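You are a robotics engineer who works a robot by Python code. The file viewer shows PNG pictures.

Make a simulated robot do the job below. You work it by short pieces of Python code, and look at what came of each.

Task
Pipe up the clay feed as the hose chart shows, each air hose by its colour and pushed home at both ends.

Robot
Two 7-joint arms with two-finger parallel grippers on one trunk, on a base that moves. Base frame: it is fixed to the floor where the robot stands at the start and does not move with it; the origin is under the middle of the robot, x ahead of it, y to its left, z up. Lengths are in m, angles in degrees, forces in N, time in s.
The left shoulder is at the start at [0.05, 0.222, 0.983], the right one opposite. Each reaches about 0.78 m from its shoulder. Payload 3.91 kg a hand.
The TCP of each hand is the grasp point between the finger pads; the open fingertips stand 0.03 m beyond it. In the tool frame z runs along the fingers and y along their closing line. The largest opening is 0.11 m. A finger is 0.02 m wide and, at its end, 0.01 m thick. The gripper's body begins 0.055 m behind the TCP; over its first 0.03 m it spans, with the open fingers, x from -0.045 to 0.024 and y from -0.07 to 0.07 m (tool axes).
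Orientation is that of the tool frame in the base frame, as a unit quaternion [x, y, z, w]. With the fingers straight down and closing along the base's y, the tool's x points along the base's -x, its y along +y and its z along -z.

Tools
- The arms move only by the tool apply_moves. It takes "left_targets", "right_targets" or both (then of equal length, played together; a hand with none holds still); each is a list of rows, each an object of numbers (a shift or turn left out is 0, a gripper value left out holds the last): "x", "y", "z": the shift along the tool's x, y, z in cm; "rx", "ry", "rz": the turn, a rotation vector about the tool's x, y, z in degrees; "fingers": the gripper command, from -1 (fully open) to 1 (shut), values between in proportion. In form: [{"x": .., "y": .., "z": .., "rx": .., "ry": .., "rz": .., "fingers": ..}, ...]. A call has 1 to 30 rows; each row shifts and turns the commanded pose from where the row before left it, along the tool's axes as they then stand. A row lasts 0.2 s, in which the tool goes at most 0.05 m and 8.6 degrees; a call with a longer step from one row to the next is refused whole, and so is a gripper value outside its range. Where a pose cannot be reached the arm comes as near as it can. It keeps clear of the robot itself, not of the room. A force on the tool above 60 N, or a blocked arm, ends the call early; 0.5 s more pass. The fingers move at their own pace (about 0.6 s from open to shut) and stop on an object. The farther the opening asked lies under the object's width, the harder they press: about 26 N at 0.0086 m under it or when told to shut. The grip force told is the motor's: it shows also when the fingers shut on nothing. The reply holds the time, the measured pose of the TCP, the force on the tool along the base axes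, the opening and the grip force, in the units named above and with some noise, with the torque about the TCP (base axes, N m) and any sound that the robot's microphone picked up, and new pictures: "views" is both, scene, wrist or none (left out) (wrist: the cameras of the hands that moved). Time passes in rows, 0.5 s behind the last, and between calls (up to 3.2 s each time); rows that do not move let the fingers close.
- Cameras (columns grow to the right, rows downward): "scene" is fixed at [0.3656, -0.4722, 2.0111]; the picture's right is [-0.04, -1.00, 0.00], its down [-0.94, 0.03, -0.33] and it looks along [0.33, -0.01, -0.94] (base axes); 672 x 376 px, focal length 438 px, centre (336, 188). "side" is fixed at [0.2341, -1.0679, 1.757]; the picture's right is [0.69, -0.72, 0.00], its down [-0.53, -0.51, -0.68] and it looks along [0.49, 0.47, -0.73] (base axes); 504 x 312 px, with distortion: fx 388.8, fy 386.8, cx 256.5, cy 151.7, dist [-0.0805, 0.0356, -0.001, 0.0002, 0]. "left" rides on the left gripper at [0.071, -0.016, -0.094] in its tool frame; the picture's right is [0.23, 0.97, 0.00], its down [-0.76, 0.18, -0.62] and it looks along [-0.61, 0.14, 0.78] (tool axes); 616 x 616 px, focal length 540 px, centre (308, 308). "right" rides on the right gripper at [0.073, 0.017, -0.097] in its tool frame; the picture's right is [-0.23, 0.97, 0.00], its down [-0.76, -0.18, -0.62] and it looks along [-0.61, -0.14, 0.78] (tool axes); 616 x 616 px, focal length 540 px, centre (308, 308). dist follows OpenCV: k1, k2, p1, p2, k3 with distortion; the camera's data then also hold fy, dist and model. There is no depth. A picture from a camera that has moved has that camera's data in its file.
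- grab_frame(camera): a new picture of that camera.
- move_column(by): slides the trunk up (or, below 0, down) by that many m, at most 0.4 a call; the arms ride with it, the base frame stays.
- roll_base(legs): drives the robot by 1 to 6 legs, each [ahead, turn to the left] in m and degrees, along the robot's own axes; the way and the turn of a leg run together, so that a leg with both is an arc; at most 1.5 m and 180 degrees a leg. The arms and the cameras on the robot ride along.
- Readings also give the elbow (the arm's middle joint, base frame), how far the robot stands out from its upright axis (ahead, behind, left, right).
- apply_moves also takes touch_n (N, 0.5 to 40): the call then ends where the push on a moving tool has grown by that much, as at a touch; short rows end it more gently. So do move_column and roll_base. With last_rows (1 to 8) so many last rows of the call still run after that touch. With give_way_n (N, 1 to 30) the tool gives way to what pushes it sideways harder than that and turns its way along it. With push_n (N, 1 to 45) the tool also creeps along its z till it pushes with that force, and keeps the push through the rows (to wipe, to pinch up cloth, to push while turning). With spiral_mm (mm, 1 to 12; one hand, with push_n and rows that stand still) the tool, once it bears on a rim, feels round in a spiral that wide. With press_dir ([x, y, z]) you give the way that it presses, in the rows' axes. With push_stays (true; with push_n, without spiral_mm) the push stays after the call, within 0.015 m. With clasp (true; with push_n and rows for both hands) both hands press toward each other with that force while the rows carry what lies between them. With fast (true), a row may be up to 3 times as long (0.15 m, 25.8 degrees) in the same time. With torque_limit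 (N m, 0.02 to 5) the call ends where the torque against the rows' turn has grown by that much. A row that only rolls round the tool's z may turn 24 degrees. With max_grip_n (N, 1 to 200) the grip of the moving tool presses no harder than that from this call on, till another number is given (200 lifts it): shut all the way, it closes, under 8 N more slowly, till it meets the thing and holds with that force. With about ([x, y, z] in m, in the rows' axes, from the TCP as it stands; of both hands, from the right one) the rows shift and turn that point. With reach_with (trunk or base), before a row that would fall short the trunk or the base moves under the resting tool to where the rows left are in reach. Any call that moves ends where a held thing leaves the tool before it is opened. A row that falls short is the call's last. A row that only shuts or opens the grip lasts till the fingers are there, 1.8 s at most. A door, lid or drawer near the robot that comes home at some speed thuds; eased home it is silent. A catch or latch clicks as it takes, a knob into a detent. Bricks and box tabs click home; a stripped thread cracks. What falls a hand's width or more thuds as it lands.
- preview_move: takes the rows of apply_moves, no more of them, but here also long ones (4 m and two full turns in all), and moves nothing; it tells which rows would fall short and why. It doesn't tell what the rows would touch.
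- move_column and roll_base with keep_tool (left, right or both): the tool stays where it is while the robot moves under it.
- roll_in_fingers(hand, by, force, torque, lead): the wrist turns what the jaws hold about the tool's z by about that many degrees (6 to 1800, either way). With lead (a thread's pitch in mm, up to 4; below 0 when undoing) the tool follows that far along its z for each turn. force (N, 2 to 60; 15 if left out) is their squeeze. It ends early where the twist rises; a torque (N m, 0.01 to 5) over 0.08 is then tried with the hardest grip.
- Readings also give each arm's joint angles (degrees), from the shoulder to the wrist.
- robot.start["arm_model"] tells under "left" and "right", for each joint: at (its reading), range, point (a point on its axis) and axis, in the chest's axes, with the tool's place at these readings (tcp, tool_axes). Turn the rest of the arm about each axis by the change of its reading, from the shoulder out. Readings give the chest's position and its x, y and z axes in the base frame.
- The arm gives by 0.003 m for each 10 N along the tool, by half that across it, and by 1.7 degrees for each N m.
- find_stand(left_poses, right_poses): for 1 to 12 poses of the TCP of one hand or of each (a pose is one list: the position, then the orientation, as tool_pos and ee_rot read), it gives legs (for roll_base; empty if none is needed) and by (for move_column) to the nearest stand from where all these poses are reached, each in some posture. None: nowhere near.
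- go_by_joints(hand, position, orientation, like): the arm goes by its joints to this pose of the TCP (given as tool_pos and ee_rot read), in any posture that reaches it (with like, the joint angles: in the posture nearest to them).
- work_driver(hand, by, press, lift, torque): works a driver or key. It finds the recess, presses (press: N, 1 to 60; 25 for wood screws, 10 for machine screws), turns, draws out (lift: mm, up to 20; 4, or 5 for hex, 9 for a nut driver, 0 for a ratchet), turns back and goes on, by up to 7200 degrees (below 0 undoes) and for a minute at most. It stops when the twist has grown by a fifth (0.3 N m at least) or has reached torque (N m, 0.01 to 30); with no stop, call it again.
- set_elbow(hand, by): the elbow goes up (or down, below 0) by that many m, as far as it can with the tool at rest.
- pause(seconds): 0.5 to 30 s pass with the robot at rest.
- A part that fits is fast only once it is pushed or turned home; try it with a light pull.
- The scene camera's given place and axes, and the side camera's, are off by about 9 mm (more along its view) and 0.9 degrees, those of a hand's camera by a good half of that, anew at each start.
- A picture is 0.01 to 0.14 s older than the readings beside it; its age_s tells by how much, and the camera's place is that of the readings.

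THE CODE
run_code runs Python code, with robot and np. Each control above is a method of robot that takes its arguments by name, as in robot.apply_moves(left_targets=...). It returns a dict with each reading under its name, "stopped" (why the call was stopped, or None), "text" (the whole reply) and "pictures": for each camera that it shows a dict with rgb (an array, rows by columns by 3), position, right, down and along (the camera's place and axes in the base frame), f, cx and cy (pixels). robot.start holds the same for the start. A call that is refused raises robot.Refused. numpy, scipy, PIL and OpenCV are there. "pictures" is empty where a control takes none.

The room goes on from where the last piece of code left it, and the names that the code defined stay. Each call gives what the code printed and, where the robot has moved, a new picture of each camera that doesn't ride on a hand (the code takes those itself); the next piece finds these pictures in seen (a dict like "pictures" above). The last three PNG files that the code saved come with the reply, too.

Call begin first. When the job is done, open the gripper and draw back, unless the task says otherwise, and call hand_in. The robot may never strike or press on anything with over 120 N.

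Request:
begin()

```text
The code runs in /workdir/runs/start0.
clock: 0.0
left_tool_pos: [0.3394, 0.0383, 1.0806]
left_ee_rot: [-0.001, 1.0, 0.0, 0.0]
left_force: [0.0, 0.0, 0.5]
left_torque: [0.0, 0.01, 0.01]
left_gripper_width: 0.11
left_grip_force: 0.0
left_joint angles: [121.2, 17.1, -71.7, 88.5, -57.7, 115.2, -96.1]
left_elbow: [0.2949, 0.288, 1.1374]
right_tool_pos: [0.377, -0.2834, 1.0513]
right_ee_rot: [0.0, 1.0, 0.0, 0.001]
right_force: [-0.7, 0.4, 0.2]
right_torque: [-0.01, 0.0, 0.02]
right_gripper_width: 0.11
right_grip_force: 0.0
right_joint angles: [-16.1, 136.3, 38.0, 95.9, -44.3, 96.7, -148.8]
right_elbow: [0.1265, -0.4202, 1.1952]
trunk travel left (down, up): [-0.225, 0.257]
robot x, y, heading: [0.0026, 0.0034, -0.1]
stands out: [0.424, 0.293, 0.358, 0.493]
chest position: [-0.0003, -0.0005, 0.9829]
chest axes: [[1.0, 0.0, 0.0], [0.0, 1.0, 0.0], [0.0, 0.0, 1.0]]
at 0 s; pictures: scene, side
```

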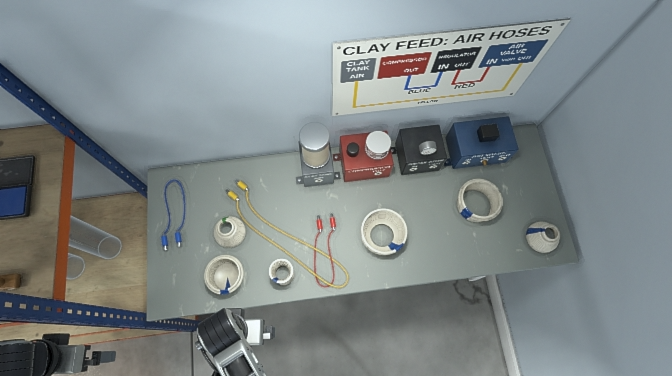

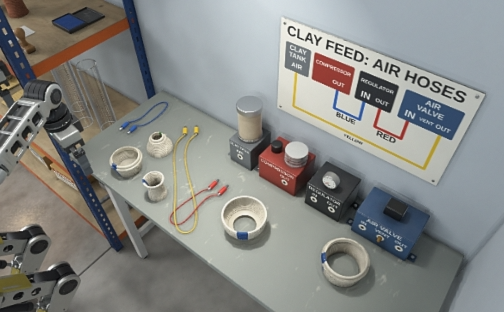

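```python
from PIL import Image
import cv2
print(robot.start.keys())
for k,v in robot.start.items():
    if k not in('pictures','text'): print(k,v)
P=robot.start['pictures']
for k,p in P.items():
    print(k,{a:b for a,b in p.items() if a!='rgb'})
    im=Image.fromarray(p['rgb']); im.resize((im.width*3,im.height*3),Image.LANCZOS).save(k+'.png')
```

```text
dict_keys(['stopped', 'text', 'clock', 'left_tool_pos', 'left_ee_rot', 'left_force', 'left_torque', 'left_gripper_width', 'left_grip_force', 'left_joint angles', 'left_elbow', 'right_tool_pos', 'right_ee_rot', 'right_force', 'right_torque', 'right_gripper_width', 'right_grip_force', 'right_joint angles', 'right_elbow', 'trunk travel left (down, up)', 'robot x, y, heading', 'stands out', 'chest position', 'chest axes', 'pictures', 'arm_model'])
stopped None
clock 0.0
left_tool_pos [0.3394, 0.0383, 1.0806]
left_ee_rot [-0.001, 1.0, 0.0, 0.0]
left_force [0.0, 0.0, 0.5]
left_torque [0.0, 0.01, 0.01]
left_gripper_width 0.11
left_grip_force 0.0
left_joint angles [121.2, 17.1, -71.7, 88.5, -57.7, 115.2, -96.1]
left_elbow [0.2949, 0.288, 1.1374]
right_tool_pos [0.377, -0.2834, 1.0513]
right_ee_rot [0.0, 1.0, 0.0, 0.001]
right_force [-0.7, 0.4, 0.2]
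right_torque [-0.01, 0.0, 0.02]
right_gripper_width 0.11
right_grip_force 0.0
right_joint angles [-16.1, 136.3, 38.0, 95.9, -44.3, 96.7, -148.8]
right_elbow [0.1265, -0.4202, 1.1952]
trunk travel left (down, up) [-0.225, 0.257]
robot x, y, heading [0.0026, 0.0034, -0.1]
stands out [0.424, 0.293, 0.358, 0.493]
chest position [-0.0003, -0.0005, 0.9829]
chest axes [[1.0, 0.0, 0.0], [0.0, 1.0, 0.0], [0.0, 0.0, 1.0]]
arm_model {'left': {'at': [121.19, 17.07, -71.73, 88.46, -57.69, 115.16, -96.12], 'range': [[-66.0, 170.0], [-23.0, 147.0], [-147.0, 147.0], [2.0, 144.0], [-164.0, 164.0], [-115.0, 115.0], [-172.0, 172.0]], 'point': [[0.05, 0.1578, 0.0], [0.05, 0.2222, 0.0], [0.123, 0.2484, 0.0442], [0.2949, 0.2914, 0.1556], [0.3202, 0.2149, 0.2045], [0.3395, 0.0387, 0.2879], [0.3395, 0.0387, 0.2329]], 'axis': [[0.0, -1.0, 0.0], [-0.5178, 0.0, 0.8555], [-0.8178, -0.2936, -0.495], [0.5705, -0.2997, -0.7647], [-0.0981, 0.8995, -0.4257], [0.9941, 0.1085, 0.0001], [-0.0002, 0.0006, 1.0]], 'slides': [False, False, False, False, False, False, False], 'tcp': [0.3395, 0.0386, 0.0979], 'tool_axes': [[-1.0, -0.0019, -0.0002], [-0.0019, 1.0, -0.0006], [0.0002, -0.0006, -1.0]]}, 'right': {'at': [-16.1, 136.32, 38.04, 95.91, -44.26, 96.75, -148.82], 'range': [[-66.0, 170.0], [-23.0, 147.0], [-147.0, 147.0], [2.0, 144.0], [-164.0, 164.0], [-115.0, 115.0], [-172.0, 172.0]], 'point': [[0.05, -0.1578, 0.0], [0.05, -0.2222, 0.0], [0.0679, -0.2839, 0.062], [0.1272, -0.4189, 0.2106], [0.2112, -0.3843, 0.2357], [0.3776, -0.2835, 0.2588], [0.3776, -0.2835, 0.2038]], 'axis': [[0.0, -1.0, 0.0], [-0.9608, 0.0, 0.2773], [0.2005, -0.6906, 0.6949], [-0.4412, 0.5696, 0.6935], [0.8494, 0.5144, 0.1179], [-0.518, 0.8554, 0.0006], [0.0, 0.0007, -1.0]], 'slides': [False, False, False, False, False, False, False],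 'tcp': [0.3776, -0.2834, 0.0688], 'tool_axes': [[-1.0, -0.0003, 0.0], [-0.0003, 1.0, 0.0007], [0.0, 0.0007, -1.0]]}}
scene {'position': array([ 0.3656, -0.4722,  2.0111]), 'right': array([-0.0358, -0.9994,  0.    ]), 'down': array([-0.944 ,  0.0338, -0.3281]), 'along': array([ 0.3279, -0.0117, -0.9446]), 'f': 437.5, 'cx': 336.0, 'cy': 188.0, 'age_s': 0.031}
right {'position': array([ 0.3054, -0.2663,  1.1492]), 'right': array([2.268e-01, 9.739e-01, 6.000e-04]), 'down': array([ 0.7628, -0.1781,  0.6216]), 'along': array([ 0.6055, -0.1406, -0.7834]), 'f': 540.5, 'cx': 308.0, 'cy': 308.0, 'age_s': 0.026}
left {'position': array([0.2688, 0.0206, 1.1767]), 'right': array([-2.292e-01,  9.733e-01, -9.000e-04]), 'down': array([0.7602, 0.1796, 0.6244]), 'along': array([ 0.608 ,  0.1424, -0.781 ]), 'f': 540.5, 'cx': 308.0, 'cy': 308.0, 'age_s': 0.031}
side {'position': array([ 0.2341, -1.0679,  1.757 ]), 'right': array([ 0.6929, -0.721 ,  0.    ]), 'down': array([-0.5275, -0.5069, -0.6817]), 'along': array([ 0.4915,  0.4724, -0.7316]), 'f': 388.8, 'cx': 256.5, 'cy': 151.7, 'fy': 386.8, 'dist': array([-0.0805,  0.0356, -0.001 ,  0.0002,  0.    ]), 'model': 'radial', 'age_s': 0.038}
at 0 s; pictures: right.png, left.png, side.png
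```

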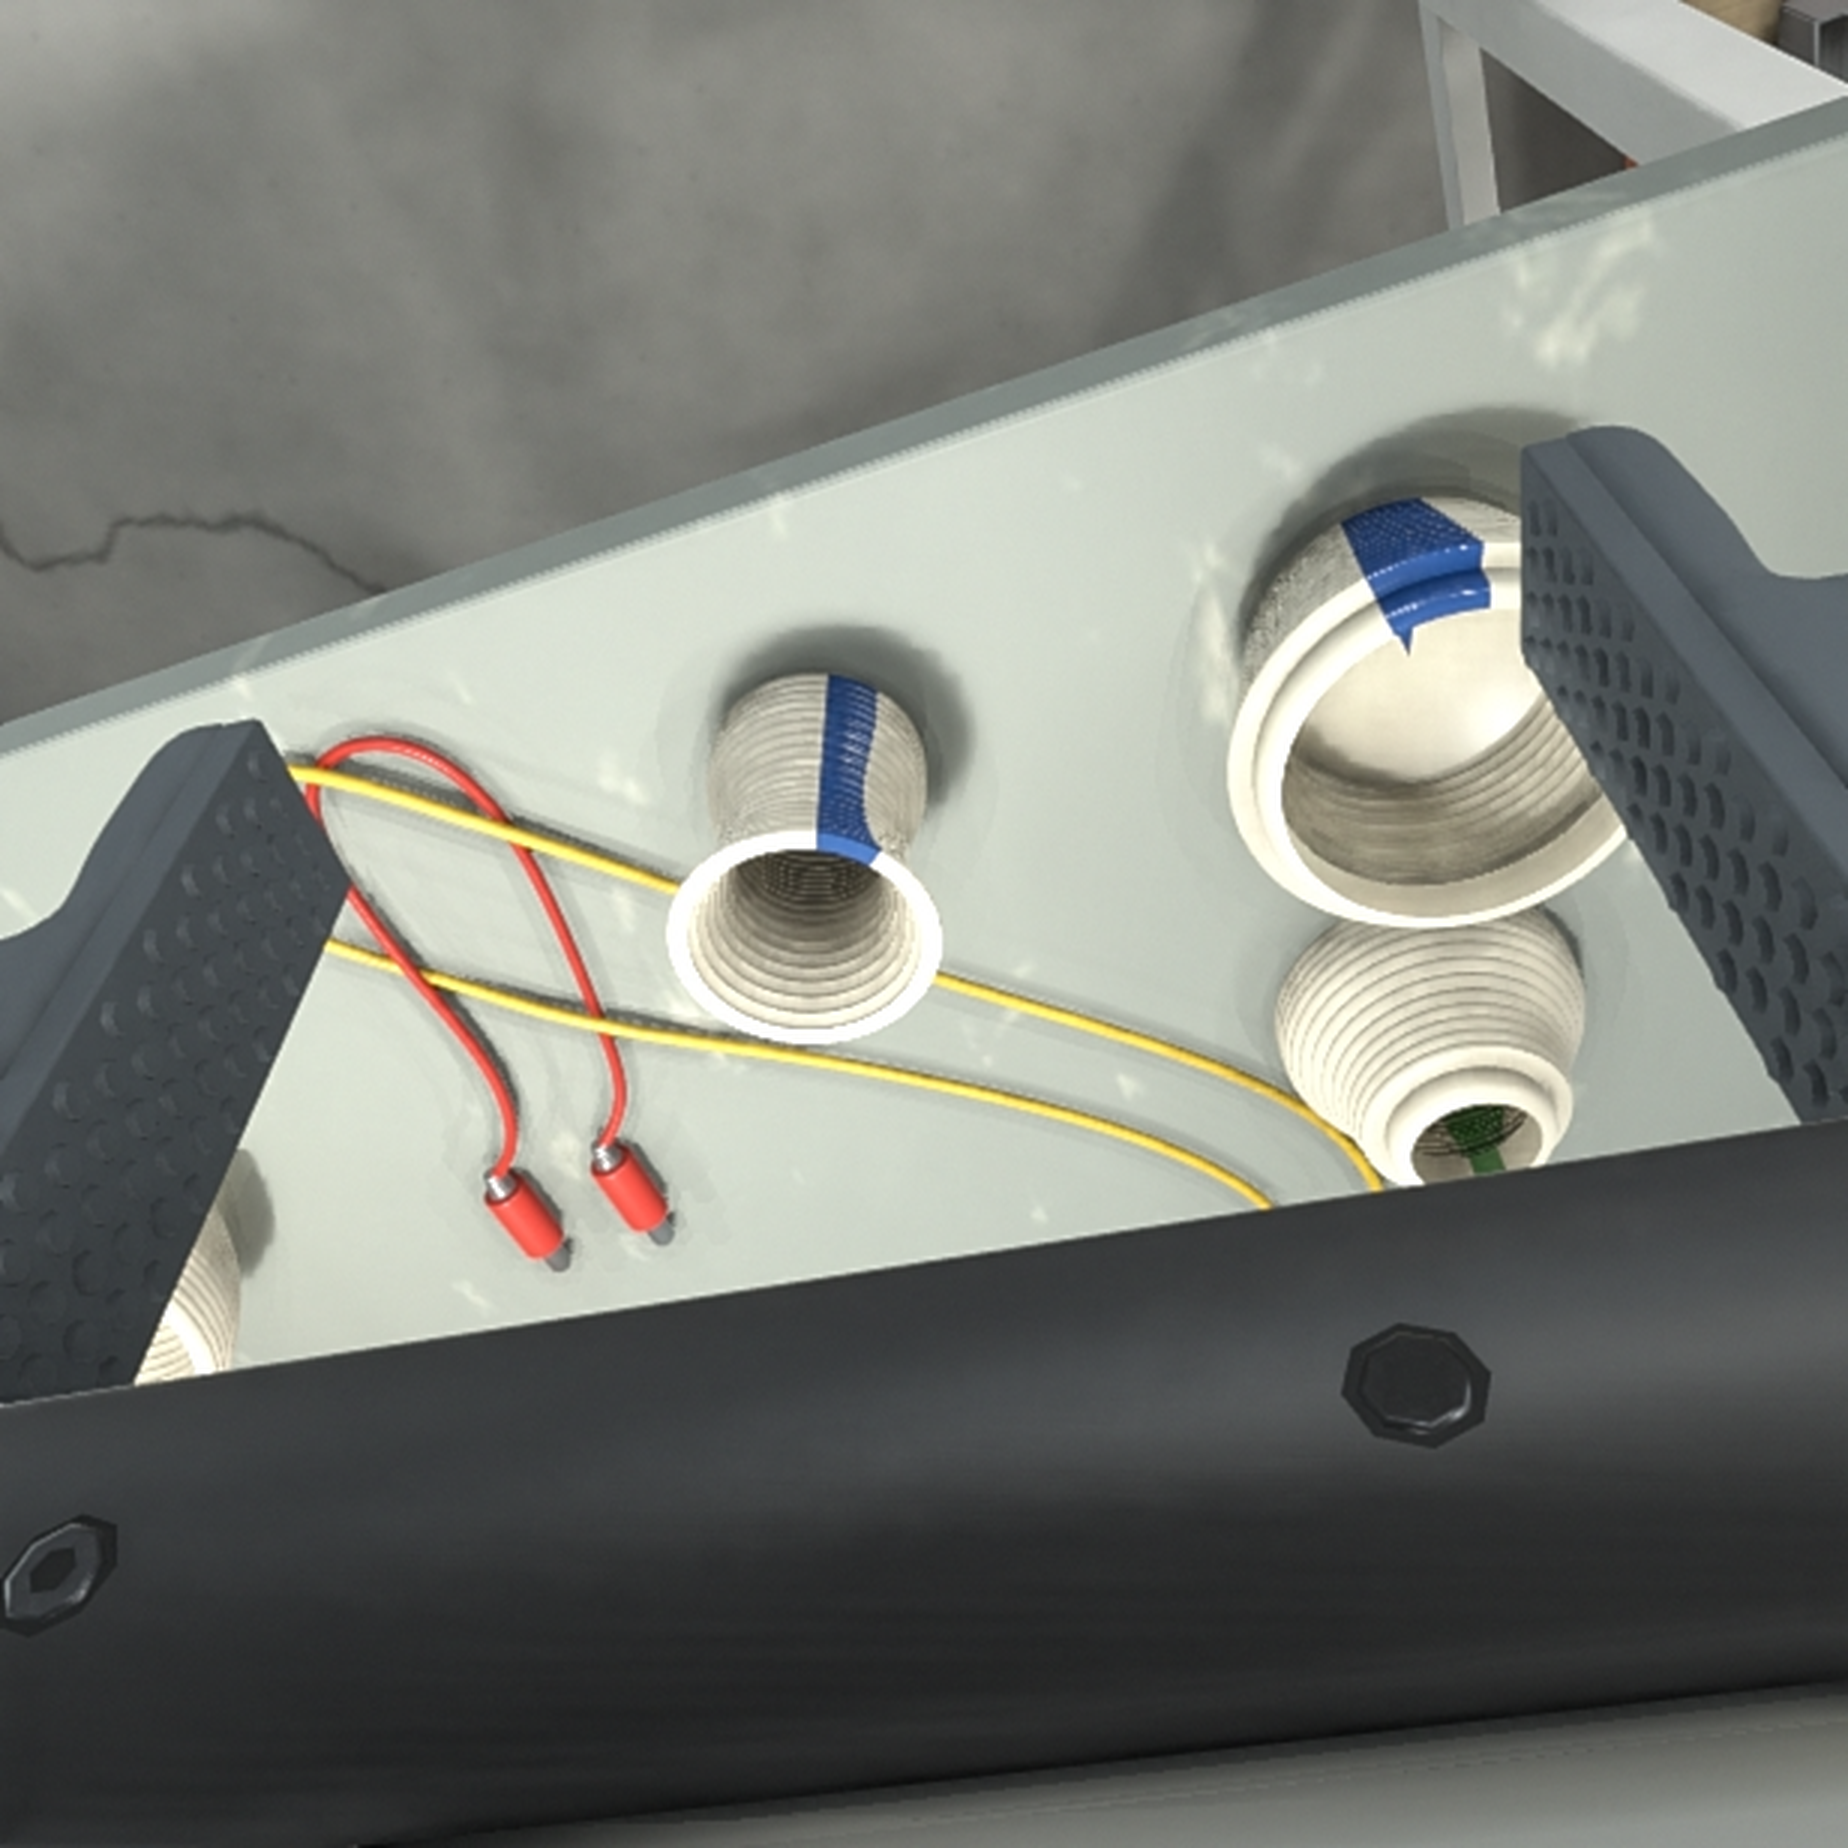

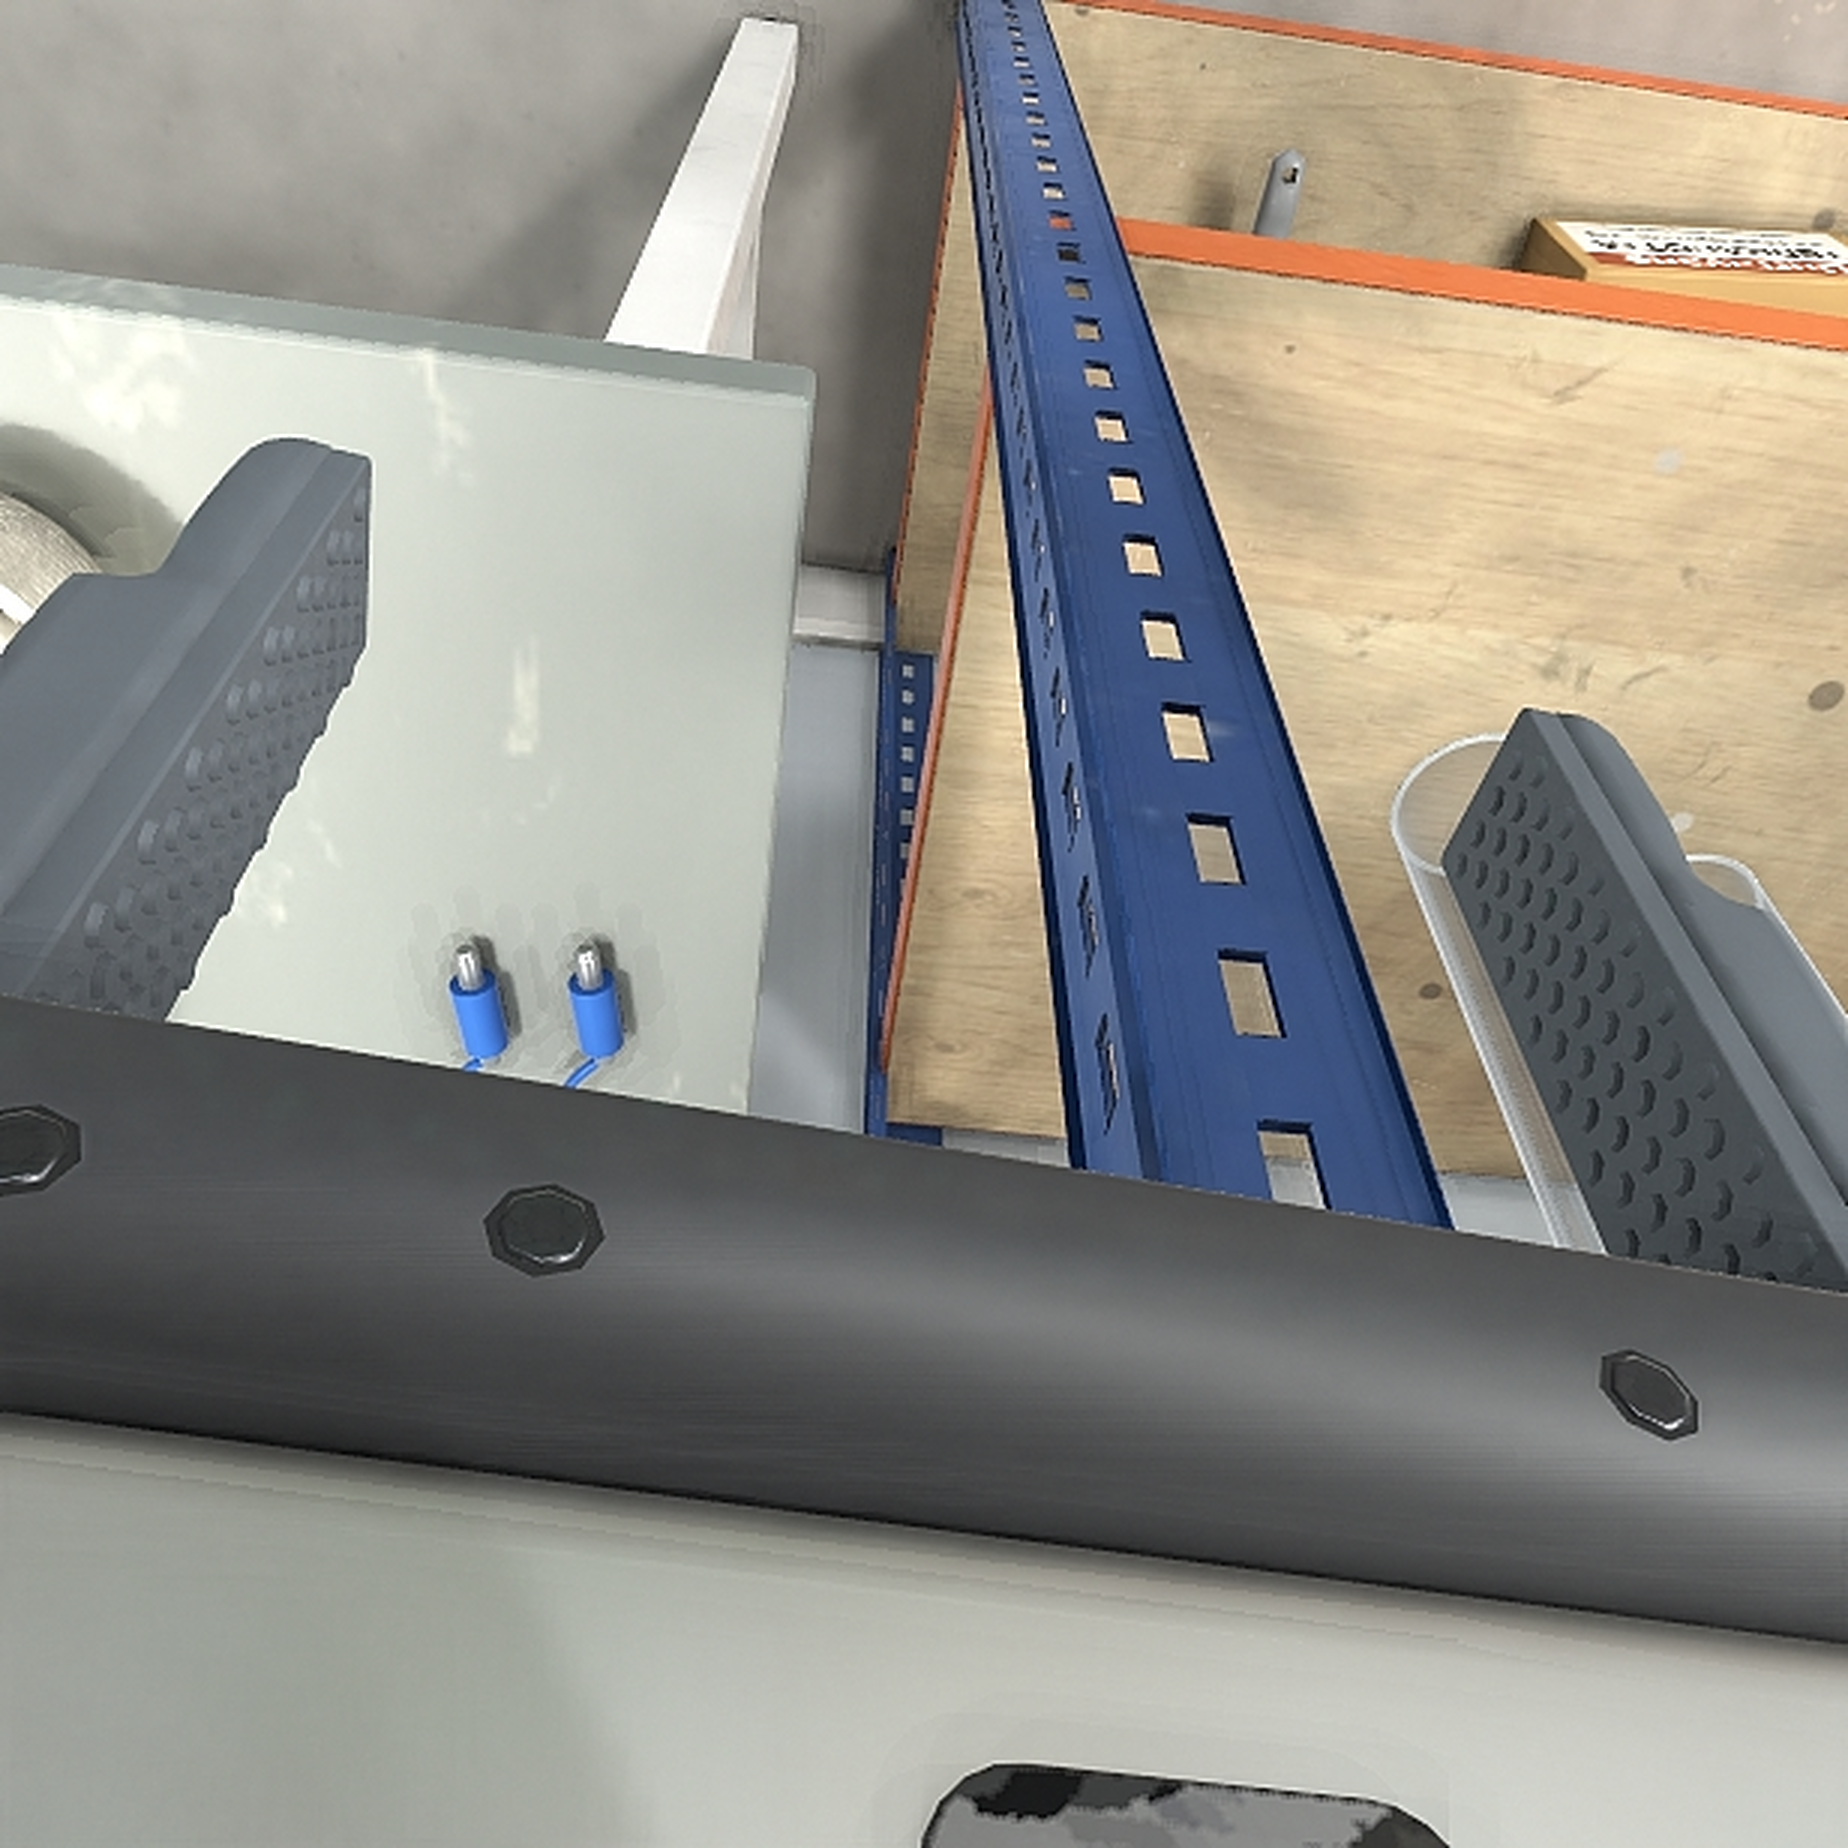

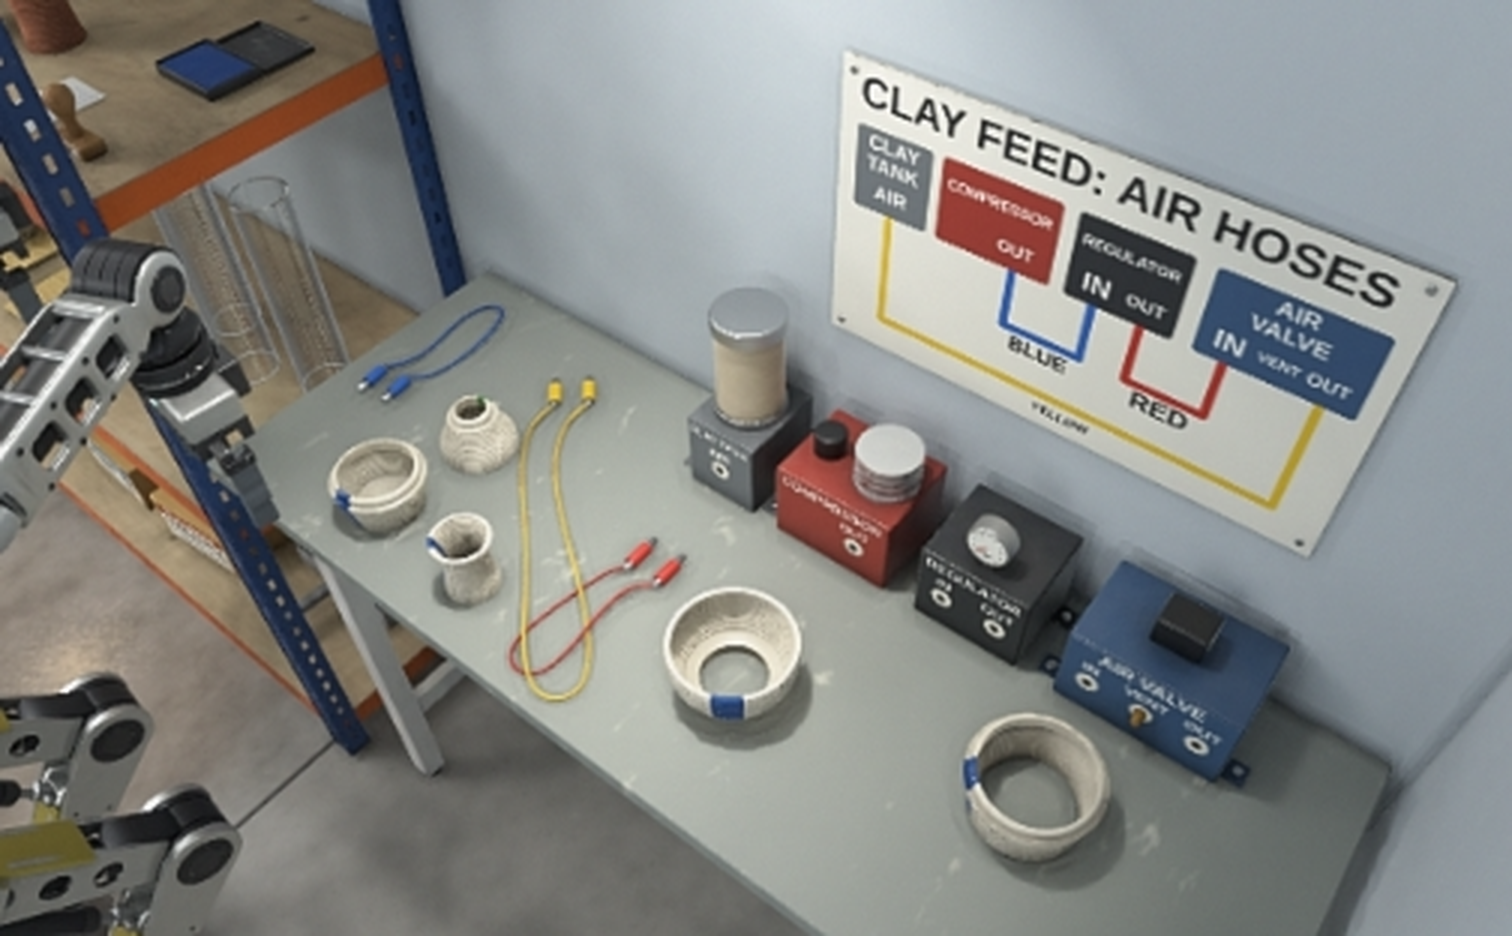

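View /workdir/runs/start0/scene.png

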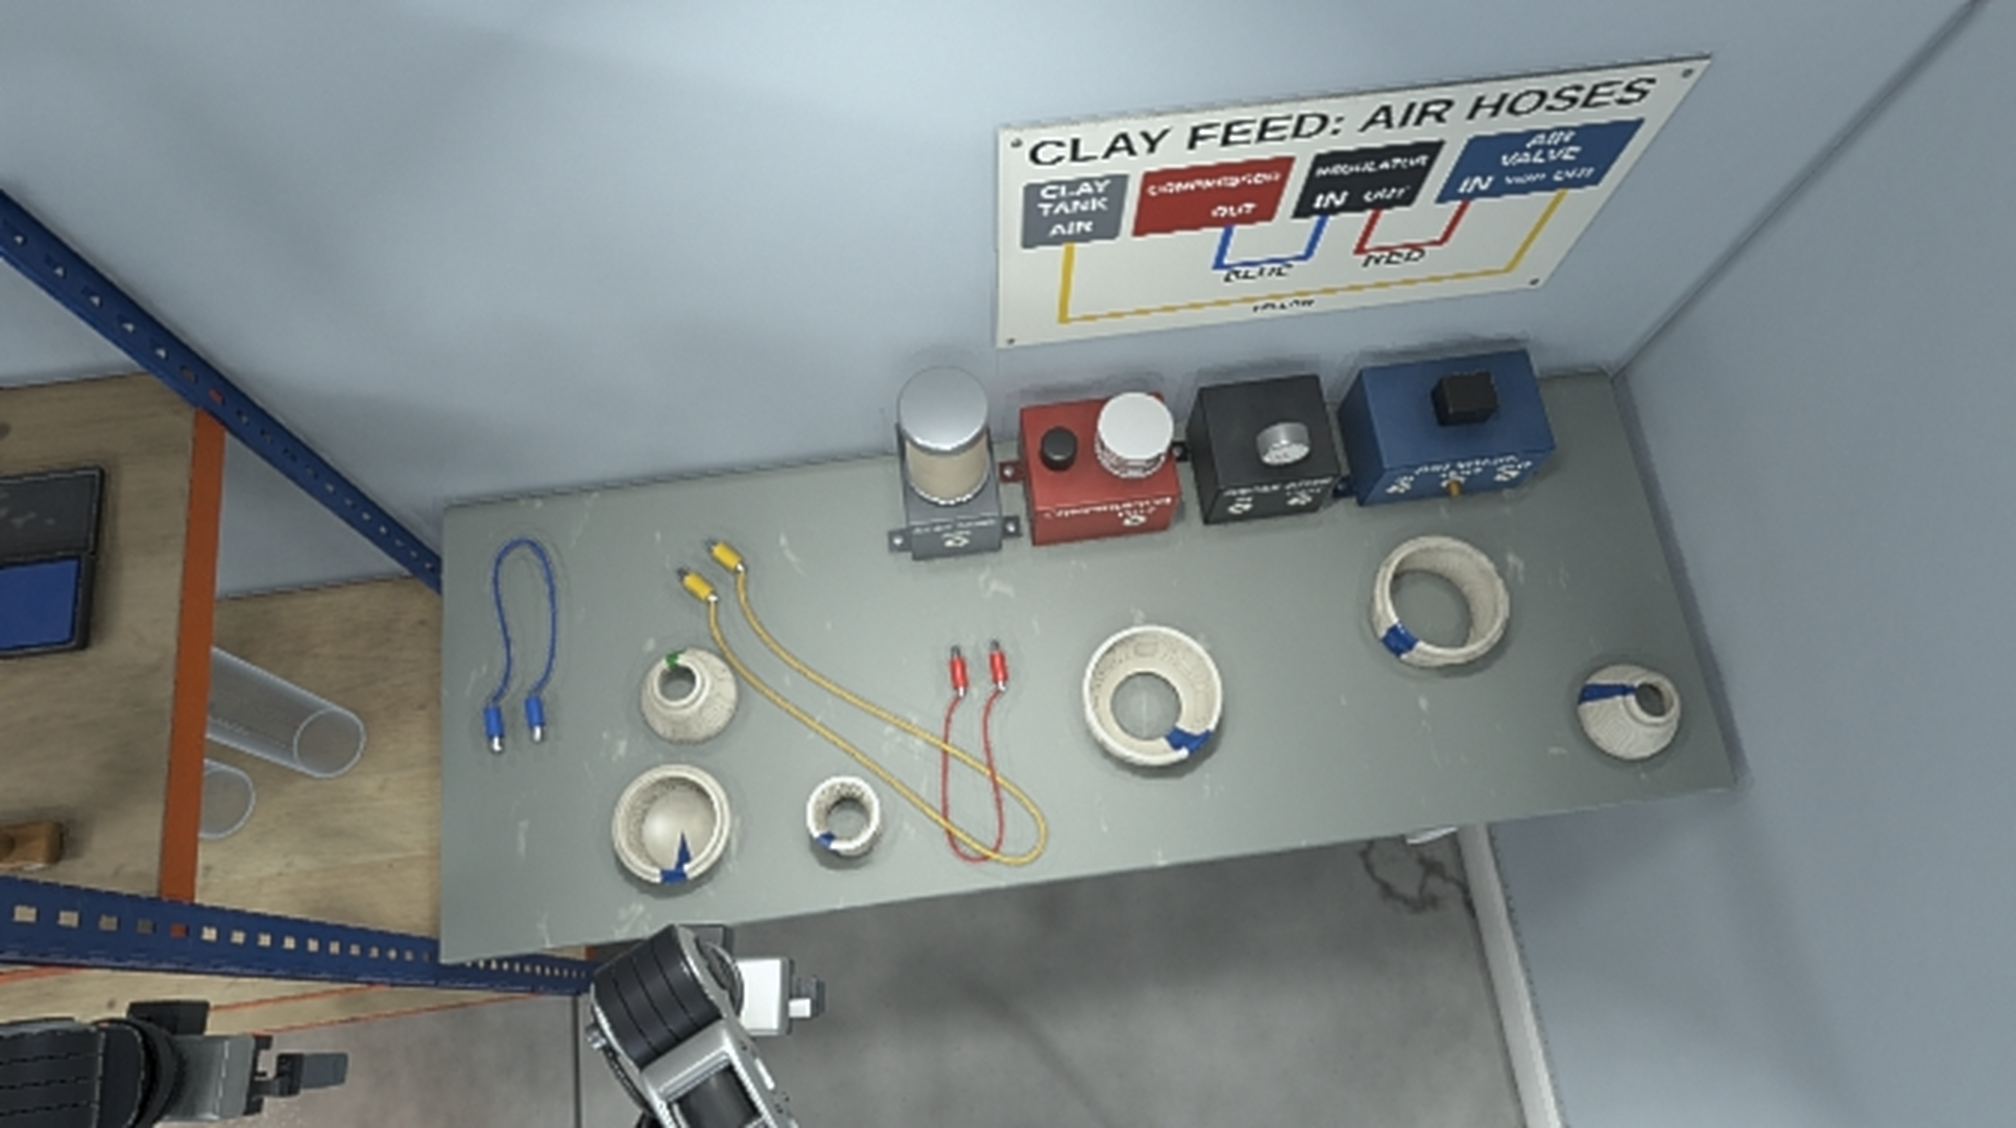

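```python
from scipy.spatial.transform import Rotation as Rot
np.set_printoptions(precision=4,suppress=True)
def ray(p,u,v):
    if 'dist' in p and p.get('dist') is not None:
        K=np.array([[p['f'],0,p['cx']],[0,p['fy'],p['cy']],[0,0,1]])
        x,y=cv2.undistortPoints(np.array([[[u,v]]],float),K,np.array(p['dist']))[0,0]
    else:
        x,y=(u-p['cx'])/p['f'],(v-p['cy'])/p['f']
    d=np.array(p['along'])+x*np.array(p['right'])+y*np.array(p['down'])
    return np.array(p['position']),d/np.linalg.norm(d)
def proj(p,X):
    d=np.array(X)-p['position']; z=d@p['along']; x=d@p['right']/z; y=d@p['down']/z
    if 'dist' in p and p.get('dist') is not None:
        k1,k2,p1,p2,k3=p['dist']; r2=x*x+y*y; s=1+k1*r2+k2*r2*r2+k3*r2**3
        x,y=x*s+2*p1*x*y+p2*(r2+2*x*x),y*s+p1*(r2+2*y*y)+2*p2*x*y
        return np.array([p['cx']+p['f']*x,p['cy']+p['fy']*y])
    return np.array([p['cx']+p['f']*x,p['cy']+p['f']*y])
def tri(obs):
    A=np.zeros((3,3));b=np.zeros(3);rs=[]
    for p,u,v in obs:
        o,d=ray(p,u,v);M=np.eye(3)-np.outer(d,d);A+=M;b+=M@o;rs.append((o,M))
    X=np.linalg.solve(A,b)
    return X,[round(float(np.linalg.norm(M@(X-o)))*1000,1) for o,M in rs]
def onz(p,u,v,z):
    o,d=ray(p,u,v);return o+d*(z-o[2])/d[2]
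P0=P
S,D,L,R=P['scene'],P['side'],P['left'],P['right']
def t3(*a): return tri([(p,u/3,v/3) for p,u,v in a])
print('tablecorner FL',t3((S,443,962),(L,812,400)))
print('tablecorner BL',t3((S,445,505),(D,485,272)))
print('tablecorner BR',t3((S,1610,372),(D,1388,768)))
print('red1',t3((S,958,670),(D,640,553),(R,640,1192)))
print('red2',t3((S,997,667),(D,669,571),(R,528,1222)))
print('blue1',t3((S,492,722),(D,375,375),(L,595,1018)))
print('blue2',t3((S,535,713),(D,399,386),(L,480,1018)))
print('y1',t3((S,698,587),(D,555,392)))
print('y2',t3((S,727,556),(D,589,390)))
print('tank',t3((S,957,540),(D,720,469)))
print('comp',t3((S,1133,519),(D,853,547)))
print('regin',t3((S,1240,508),(D,941,598)))
print('regout',t3((S,1302,500),(D,994,629)))
print('vin',t3((S,1398,488),(D,1087,681)))
print('vout',t3((S,1509,476),(D,1197,745)))
```

```text
tablecorner FL (array([0.4287, 0.0313, 0.7743]), [6.0, 6.0])
tablecorner BL (array([0.8746, 0.08  , 0.7765]), [3.0, 3.0])
tablecorner BR (array([ 0.9885, -1.128 ,  0.7841]), [7.8, 7.8])
red1 (array([ 0.6832, -0.4424,  0.7863]), [7.0, 5.2, 9.6])
red2 (array([ 0.6856, -0.4818,  0.7887]), [8.7, 6.7, 9.8])
blue1 (array([0.6467, 0.0025, 0.7833]), [6.5, 2.4, 8.6])
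blue2 (array([ 0.6555, -0.0357,  0.7825]), [4.6, 3.4, 7.5])
y1 (array([ 0.7801, -0.1829,  0.7864]), [2.4, 2.4])
y2 (array([ 0.8109, -0.2103,  0.7867]), [2.0, 2.0])
tank (array([ 0.8073, -0.4395,  0.822 ]), [2.6, 2.6])
comp (array([ 0.8263, -0.6121,  0.8177]), [4.4, 4.4])
regin (array([ 0.8348, -0.7179,  0.8196]), [6.0, 6.0])
regout (array([ 0.8399, -0.7788,  0.8217]), [5.7, 5.7])
vin (array([ 0.8519, -0.8763,  0.8194]), [7.6, 7.6])
vout (array([ 0.8602, -0.9869,  0.8227]), [8.6, 8.6])
at 0 s; pictures: none, as the robot has not moved
```

```python
import time
ST={'r':robot.start}
LOG=[]
def upd(r):
    ST['r']=r; return r
def pose(h,r=None):
    r=r or ST['r']; return np.array(r[h+'_tool_pos']),Rot.from_quat(r[h+'_ee_rot'])
def brief(r=None,h=None):
    r=r or ST['r']
    for k in ([h] if h else ['left','right']):
        print(k,'pos',r[k+'_tool_pos'],'q',r[k+'_ee_rot'],'F',r[k+'_force'],'w',r[k+'_gripper_width'],'gf',r[k+'_grip_force'],'J',r[k+'_joint angles'],'elb',r[k+'_elbow'])
    print('stopped:',r['stopped'],'| base',r['robot x, y, heading'],'out',r['stands out'],'chest',r['chest position'],'t',r['clock'])
    ex=[k for k in r if k not in robot.start]
    for k in ex: print('  ',k,':',r[k])
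def mkrows(p0,R0,p1,R1,step=0.03,astep=6,n=None,fingers=None):
    rv=(R0.inv()*R1).as_rotvec()
    if n is None: n=max(1,int(np.ceil(max(np.linalg.norm(p1-p0)/step,np.degrees(np.linalg.norm(rv))/astep))))
    rows=[];Rc=R0
    for i in range(n):
        d=Rc.inv().apply((p1-p0)/n)*100; a=np.degrees(rv/n)
        row=dict(x=float(d[0]),y=float(d[1]),z=float(d[2]),rx=float(a[0]),ry=float(a[1]),rz=float(a[2]))
        if fingers is not None: row['fingers']=fingers
        rows.append(row);Rc=Rc*Rot.from_rotvec(rv/n)
    return rows
def go(h,p1,R1=None,step=0.03,astep=6,fingers=None,check=True,**kw):
    p0,R0=pose(h); p1=np.array(p1,float)
    if R1 is None:R1=R0
    rows=mkrows(p0,R0,p1,R1,step,astep,fingers=fingers)
    for i in range(0,len(rows),30):
        r=upd(robot.apply_moves(**{h+'_targets':rows[i:i+30]},**kw))
        if r['stopped']: print('STOP',r['stopped']);break
    p,Rr=pose(h); e=np.linalg.norm(p-p1); ea=np.degrees((Rr.inv()*R1).magnitude())
    if check and (e>0.004 or ea>1.5): print('go err',h,round(e,4),round(ea,1))
    return r
def prev(h,p1,R1=None):
    p0,R0=pose(h)
    if R1 is None:R1=R0
    rows=mkrows(p0,R0,np.array(p1,float),R1,0.03,6)
    if len(rows)>30: rows=mkrows(p0,R0,np.array(p1,float),R1,n=30)
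    r=robot.preview_move(**{h+'_targets':rows}); return r['text'] if isinstance(r,dict) else r
RD=Rot.from_quat([0,1,0,0])
def ori(yaw,tilt=0,roll=0):
    # yaw: heading of tool -x ; tilt>0: fingers point forward
    return Rot.from_euler('z',yaw,degrees=True)*Rot.from_euler('x',roll,degrees=True)*Rot.from_euler('y',-tilt,degrees=True)*RD
print(ori(0,30).as_matrix())
def save(p,name,s=2,box=None):
    im=Image.fromarray(p['rgb'])
    if box: im=im.crop(box)
    im.resize((int(im.width*s),int(im.height*s)),Image.LANCZOS).save(name+'.png')
g=robot.grab_frame(camera='right'); print(g.keys()); print(g['text'])
for z in (0.3,0.4,0.5,0.6,0.7):
    print(z,onz(D,110/3,740/3,z),onz(D,200/3,850/3,z))
print(prev('right',[0.3,-0.4,1.1],ori(-90,30)))
```

```text
[[-0.866  0.     0.5  ]
 [ 0.     1.     0.   ]
 [-0.5    0.    -0.866]]
dict_keys(['stopped', 'text', 'taken', 'pictures'])
taken
0.3 [0.162  0.1626 0.3   ] [ 0.1734 -0.0817  0.3   ]
0.4 [0.167  0.0781 0.4   ] [ 0.1776 -0.1494  0.4   ]
0.5 [ 0.1719 -0.0063  0.5   ] [ 0.1817 -0.2171  0.5   ]
0.6 [ 0.1769 -0.0908  0.6   ] [ 0.1859 -0.2848  0.6   ]
0.7 [ 0.1818 -0.1752  0.7   ] [ 0.1901 -0.3525  0.7   ]
every row is in reach
at 0 s; pictures: scene, side
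```

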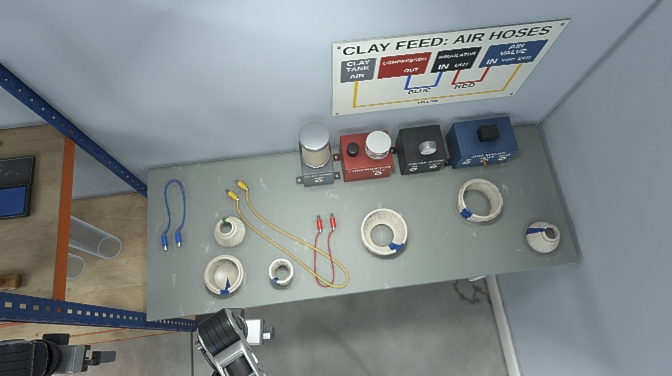

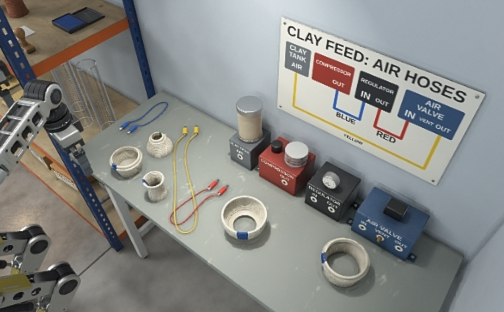

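```python
def cam(h):
    return robot.grab_frame(camera=h)['pictures'][h]
r=go('right',[0.25,-0.45,1.1],ori(-90,30)); brief(h='right'); save(cam('right'),'a',1.3)
print(prev('right',[0.1,-0.55,1.1],ori(-170,25)))
```

```text
right pos [0.2513, -0.4497, 1.0986] q [0.684, 0.682, -0.183, 0.182] F [-0.3, 0.3, 0.3] w 0.11 gf 0.0 J [23.7, 137.6, 4.1, 109.7, -66.9, 107.8, -81.2] elb [-0.0197, -0.4226, 1.1946]
stopped: None | base [0.0026, 0.0034, -0.1] out [0.385, 0.293, 0.358, 0.492] chest [-0.0002, -0.0005, 0.9832] t 3.7
   right joints allow a turn about the tool's z of : [250.0, -90.0]
right hand would fall short: row 10, 11, 12, 13, 14 (row 10: joint 2, 6 at its end (1 is at the shoulder); short by 0.012 m and 5.0 degrees; another posture of the arm reaches the last pose; with reach_with the robot looks for a place from which the rows are in reach)
at 4 s; pictures: scene, side, a.png
```

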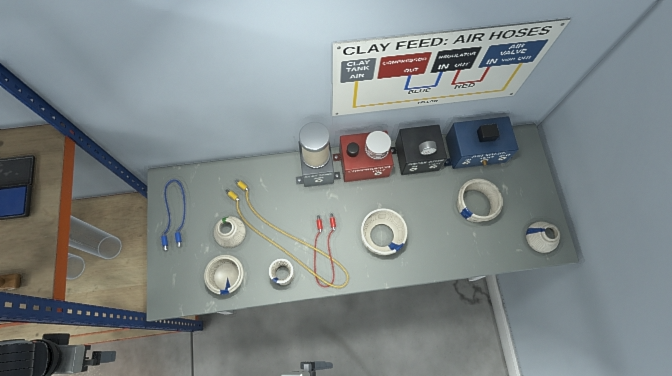

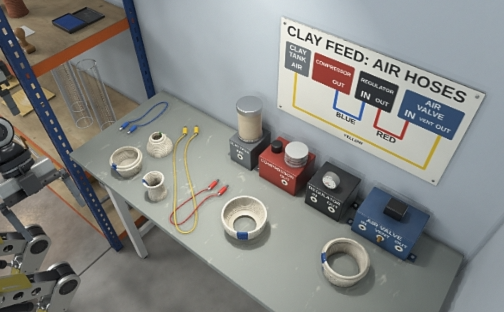

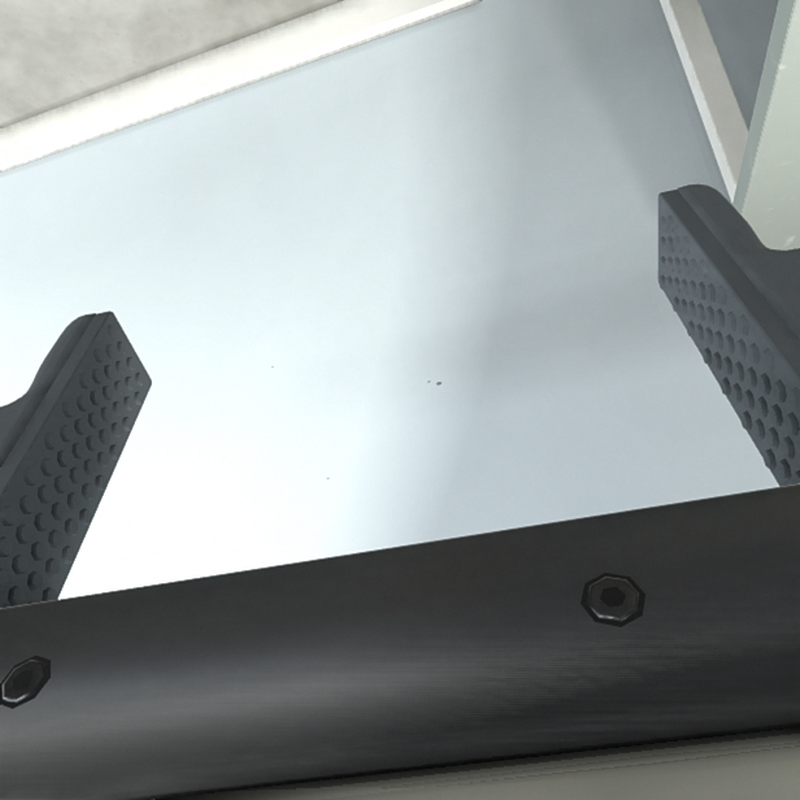

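```python
for t,(p_,R_) in enumerate([([0.25,-0.47,1.08],ori(-135,15)),([0.25,-0.47,1.05],ori(-170,15))]):
    tx=prev('right',p_,R_); print(tx)
    if 'every row' in tx:
        r=go('right',p_,R_); brief(h='right'); c=cam('right'); Image.fromarray(c['rgb'][::-1,::-1]).save('a%d.png'%t)
```

```text
every row is in reach
right pos [0.2493, -0.4705, 1.0797] q [0.916, 0.38, -0.12, 0.051] F [0.4, 0.4, -0.2] w 0.11 gf 0.1 J [17.2, 138.8, -5.5, 95.4, -52.9, 109.9, -48.4] elb [0.0048, -0.421, 1.2022]
stopped: None | base [0.0026, 0.0034, -0.1] out [0.385, 0.293, 0.358, 0.528] chest [-0.0003, -0.0005, 0.9832] t 5.9
   right joints allow a turn about the tool's z of : [220.0, -120.0]
every row is in reach
right pos [0.25, -0.4704, 1.0524] q [0.987, 0.09, -0.131, 0.012] F [-1.1, -0.6, -0.1] w 0.11 gf 0.0 J [13.6, 140.1, -11.7, 94.1, -45.7, 107.5, -17.4] elb [0.0168, -0.416, 1.2043]
stopped: None | base [0.0026, 0.0034, -0.1] out [0.385, 0.293, 0.357, 0.54] chest [-0.0004, -0.0007, 0.9812] t 7.5
   right joints allow a turn about the tool's z of : [190.0, -160.0]
at 7 s; pictures: scene, side, a0.png, a1.png
```

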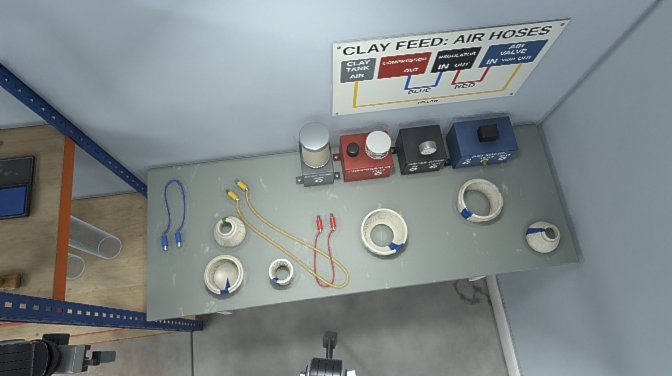

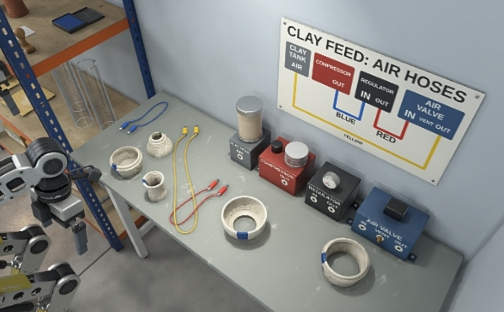

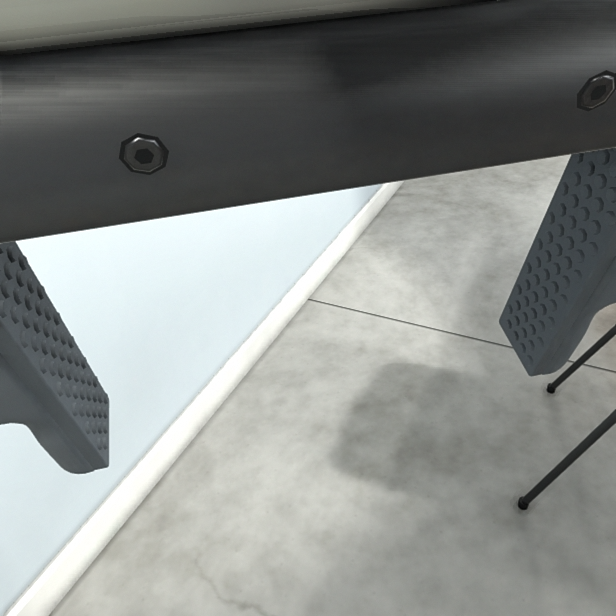

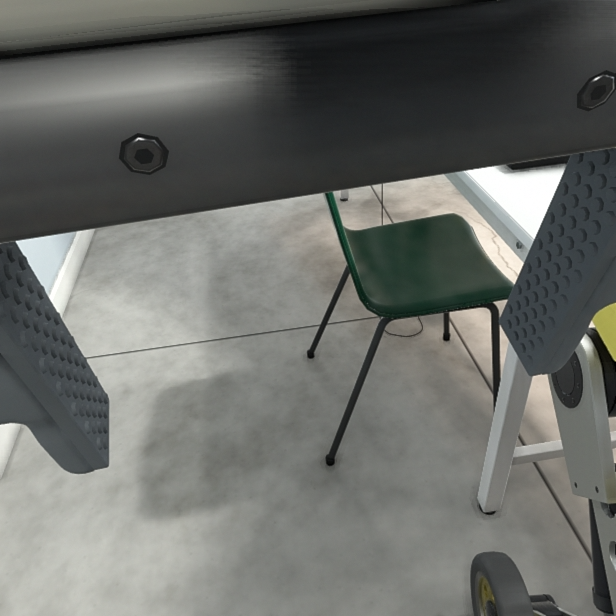

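```python
def f(u,v): return (615-u,615-v)
for n,uv in dict(chair1=(330,462),chair2=(311,356),chair3=(446,339),tleg=(487,513),wall=(90,235),wall2=(5,480),farleg=(344,201)).items():
    print(n,onz(c,*f(*uv),0))
for z in(0.7,0.75):print('tbl',onz(c,*f(520,240),z),onz(c,*f(450,175),z))
print('wheel',onz(c,*f(495,560),0.15))
print('seat',onz(c,*f(375,312),0.45),onz(c,*f(510,295),0.45))
for t,(p_,R_) in enumerate([([0.25,-0.47,1.05],ori(165,0)),([0.25,-0.47,1.05],ori(165,20))]):
    tx=prev('right',p_,R_); print(tx)
    if 'every row' in tx:
        r=go('right',p_,R_); brief(h='right'); globals()['c%d'%t]=cc=cam('right'); Image.fromarray(cc['rgb'][::-1,::-1]).save('a%d.png'%t)
```

```text
chair1 [-0.5062 -0.4416  0.    ]
chair2 [-0.908  -0.4704  0.    ]
chair3 [-0.9423 -0.041   0.    ]
tleg [-0.3369 -0.0984  0.    ]
wall [-1.8171 -1.4159  0.    ]
wall2 [-0.5223 -1.2683  0.    ]
farleg [-1.9734 -0.2644  0.    ]
tbl [-0.3548 -0.1411  0.7   ] [-0.6086 -0.1828  0.7   ]
tbl [-0.2723 -0.1795  0.75  ] [-0.4964 -0.2163  0.75  ]
wheel [-0.1518 -0.1622  0.15  ]
seat [-0.526  -0.3328  0.45  ] [-0.5506 -0.0475  0.45  ]
every row is in reach
right pos [0.2492, -0.47, 1.0511] q [0.991, -0.132, 0.0, -0.002] F [-0.6, -0.4, -0.6] w 0.11 gf 0.1 J [27.2, 136.4, -15.8, 99.2, -46.2, 99.5, 10.2] elb [-0.0308, -0.4311, 1.1787]
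stopped: None | base [0.0026, 0.0034, -0.1] out [0.384, 0.293, 0.357, 0.54] chest [-0.0005, -0.0006, 0.981] t 8.9
   right joints allow a turn about the tool's z of : [170.0, -190.0]
every row is in reach
right pos [0.2517, -0.4693, 1.0492] q [0.976, -0.13, -0.174, -0.024] F [0.3, -0.3, -0.4] w 0.11 gf 0.0 J [9.5, 137.1, -11.0, 88.5, -41.4, 113.2, 6.5] elb [0.0348, -0.4255, 1.1976]
stopped: None | base [0.0026, 0.0034, -0.1] out [0.385, 0.293, 0.357, 0.545] chest [-0.0003, -0.0008, 0.981] t 10.2
   right joints allow a turn about the tool's z of : [170.0, -180.0]
at 10 s; pictures: scene, side, a0.png, a1.png
```

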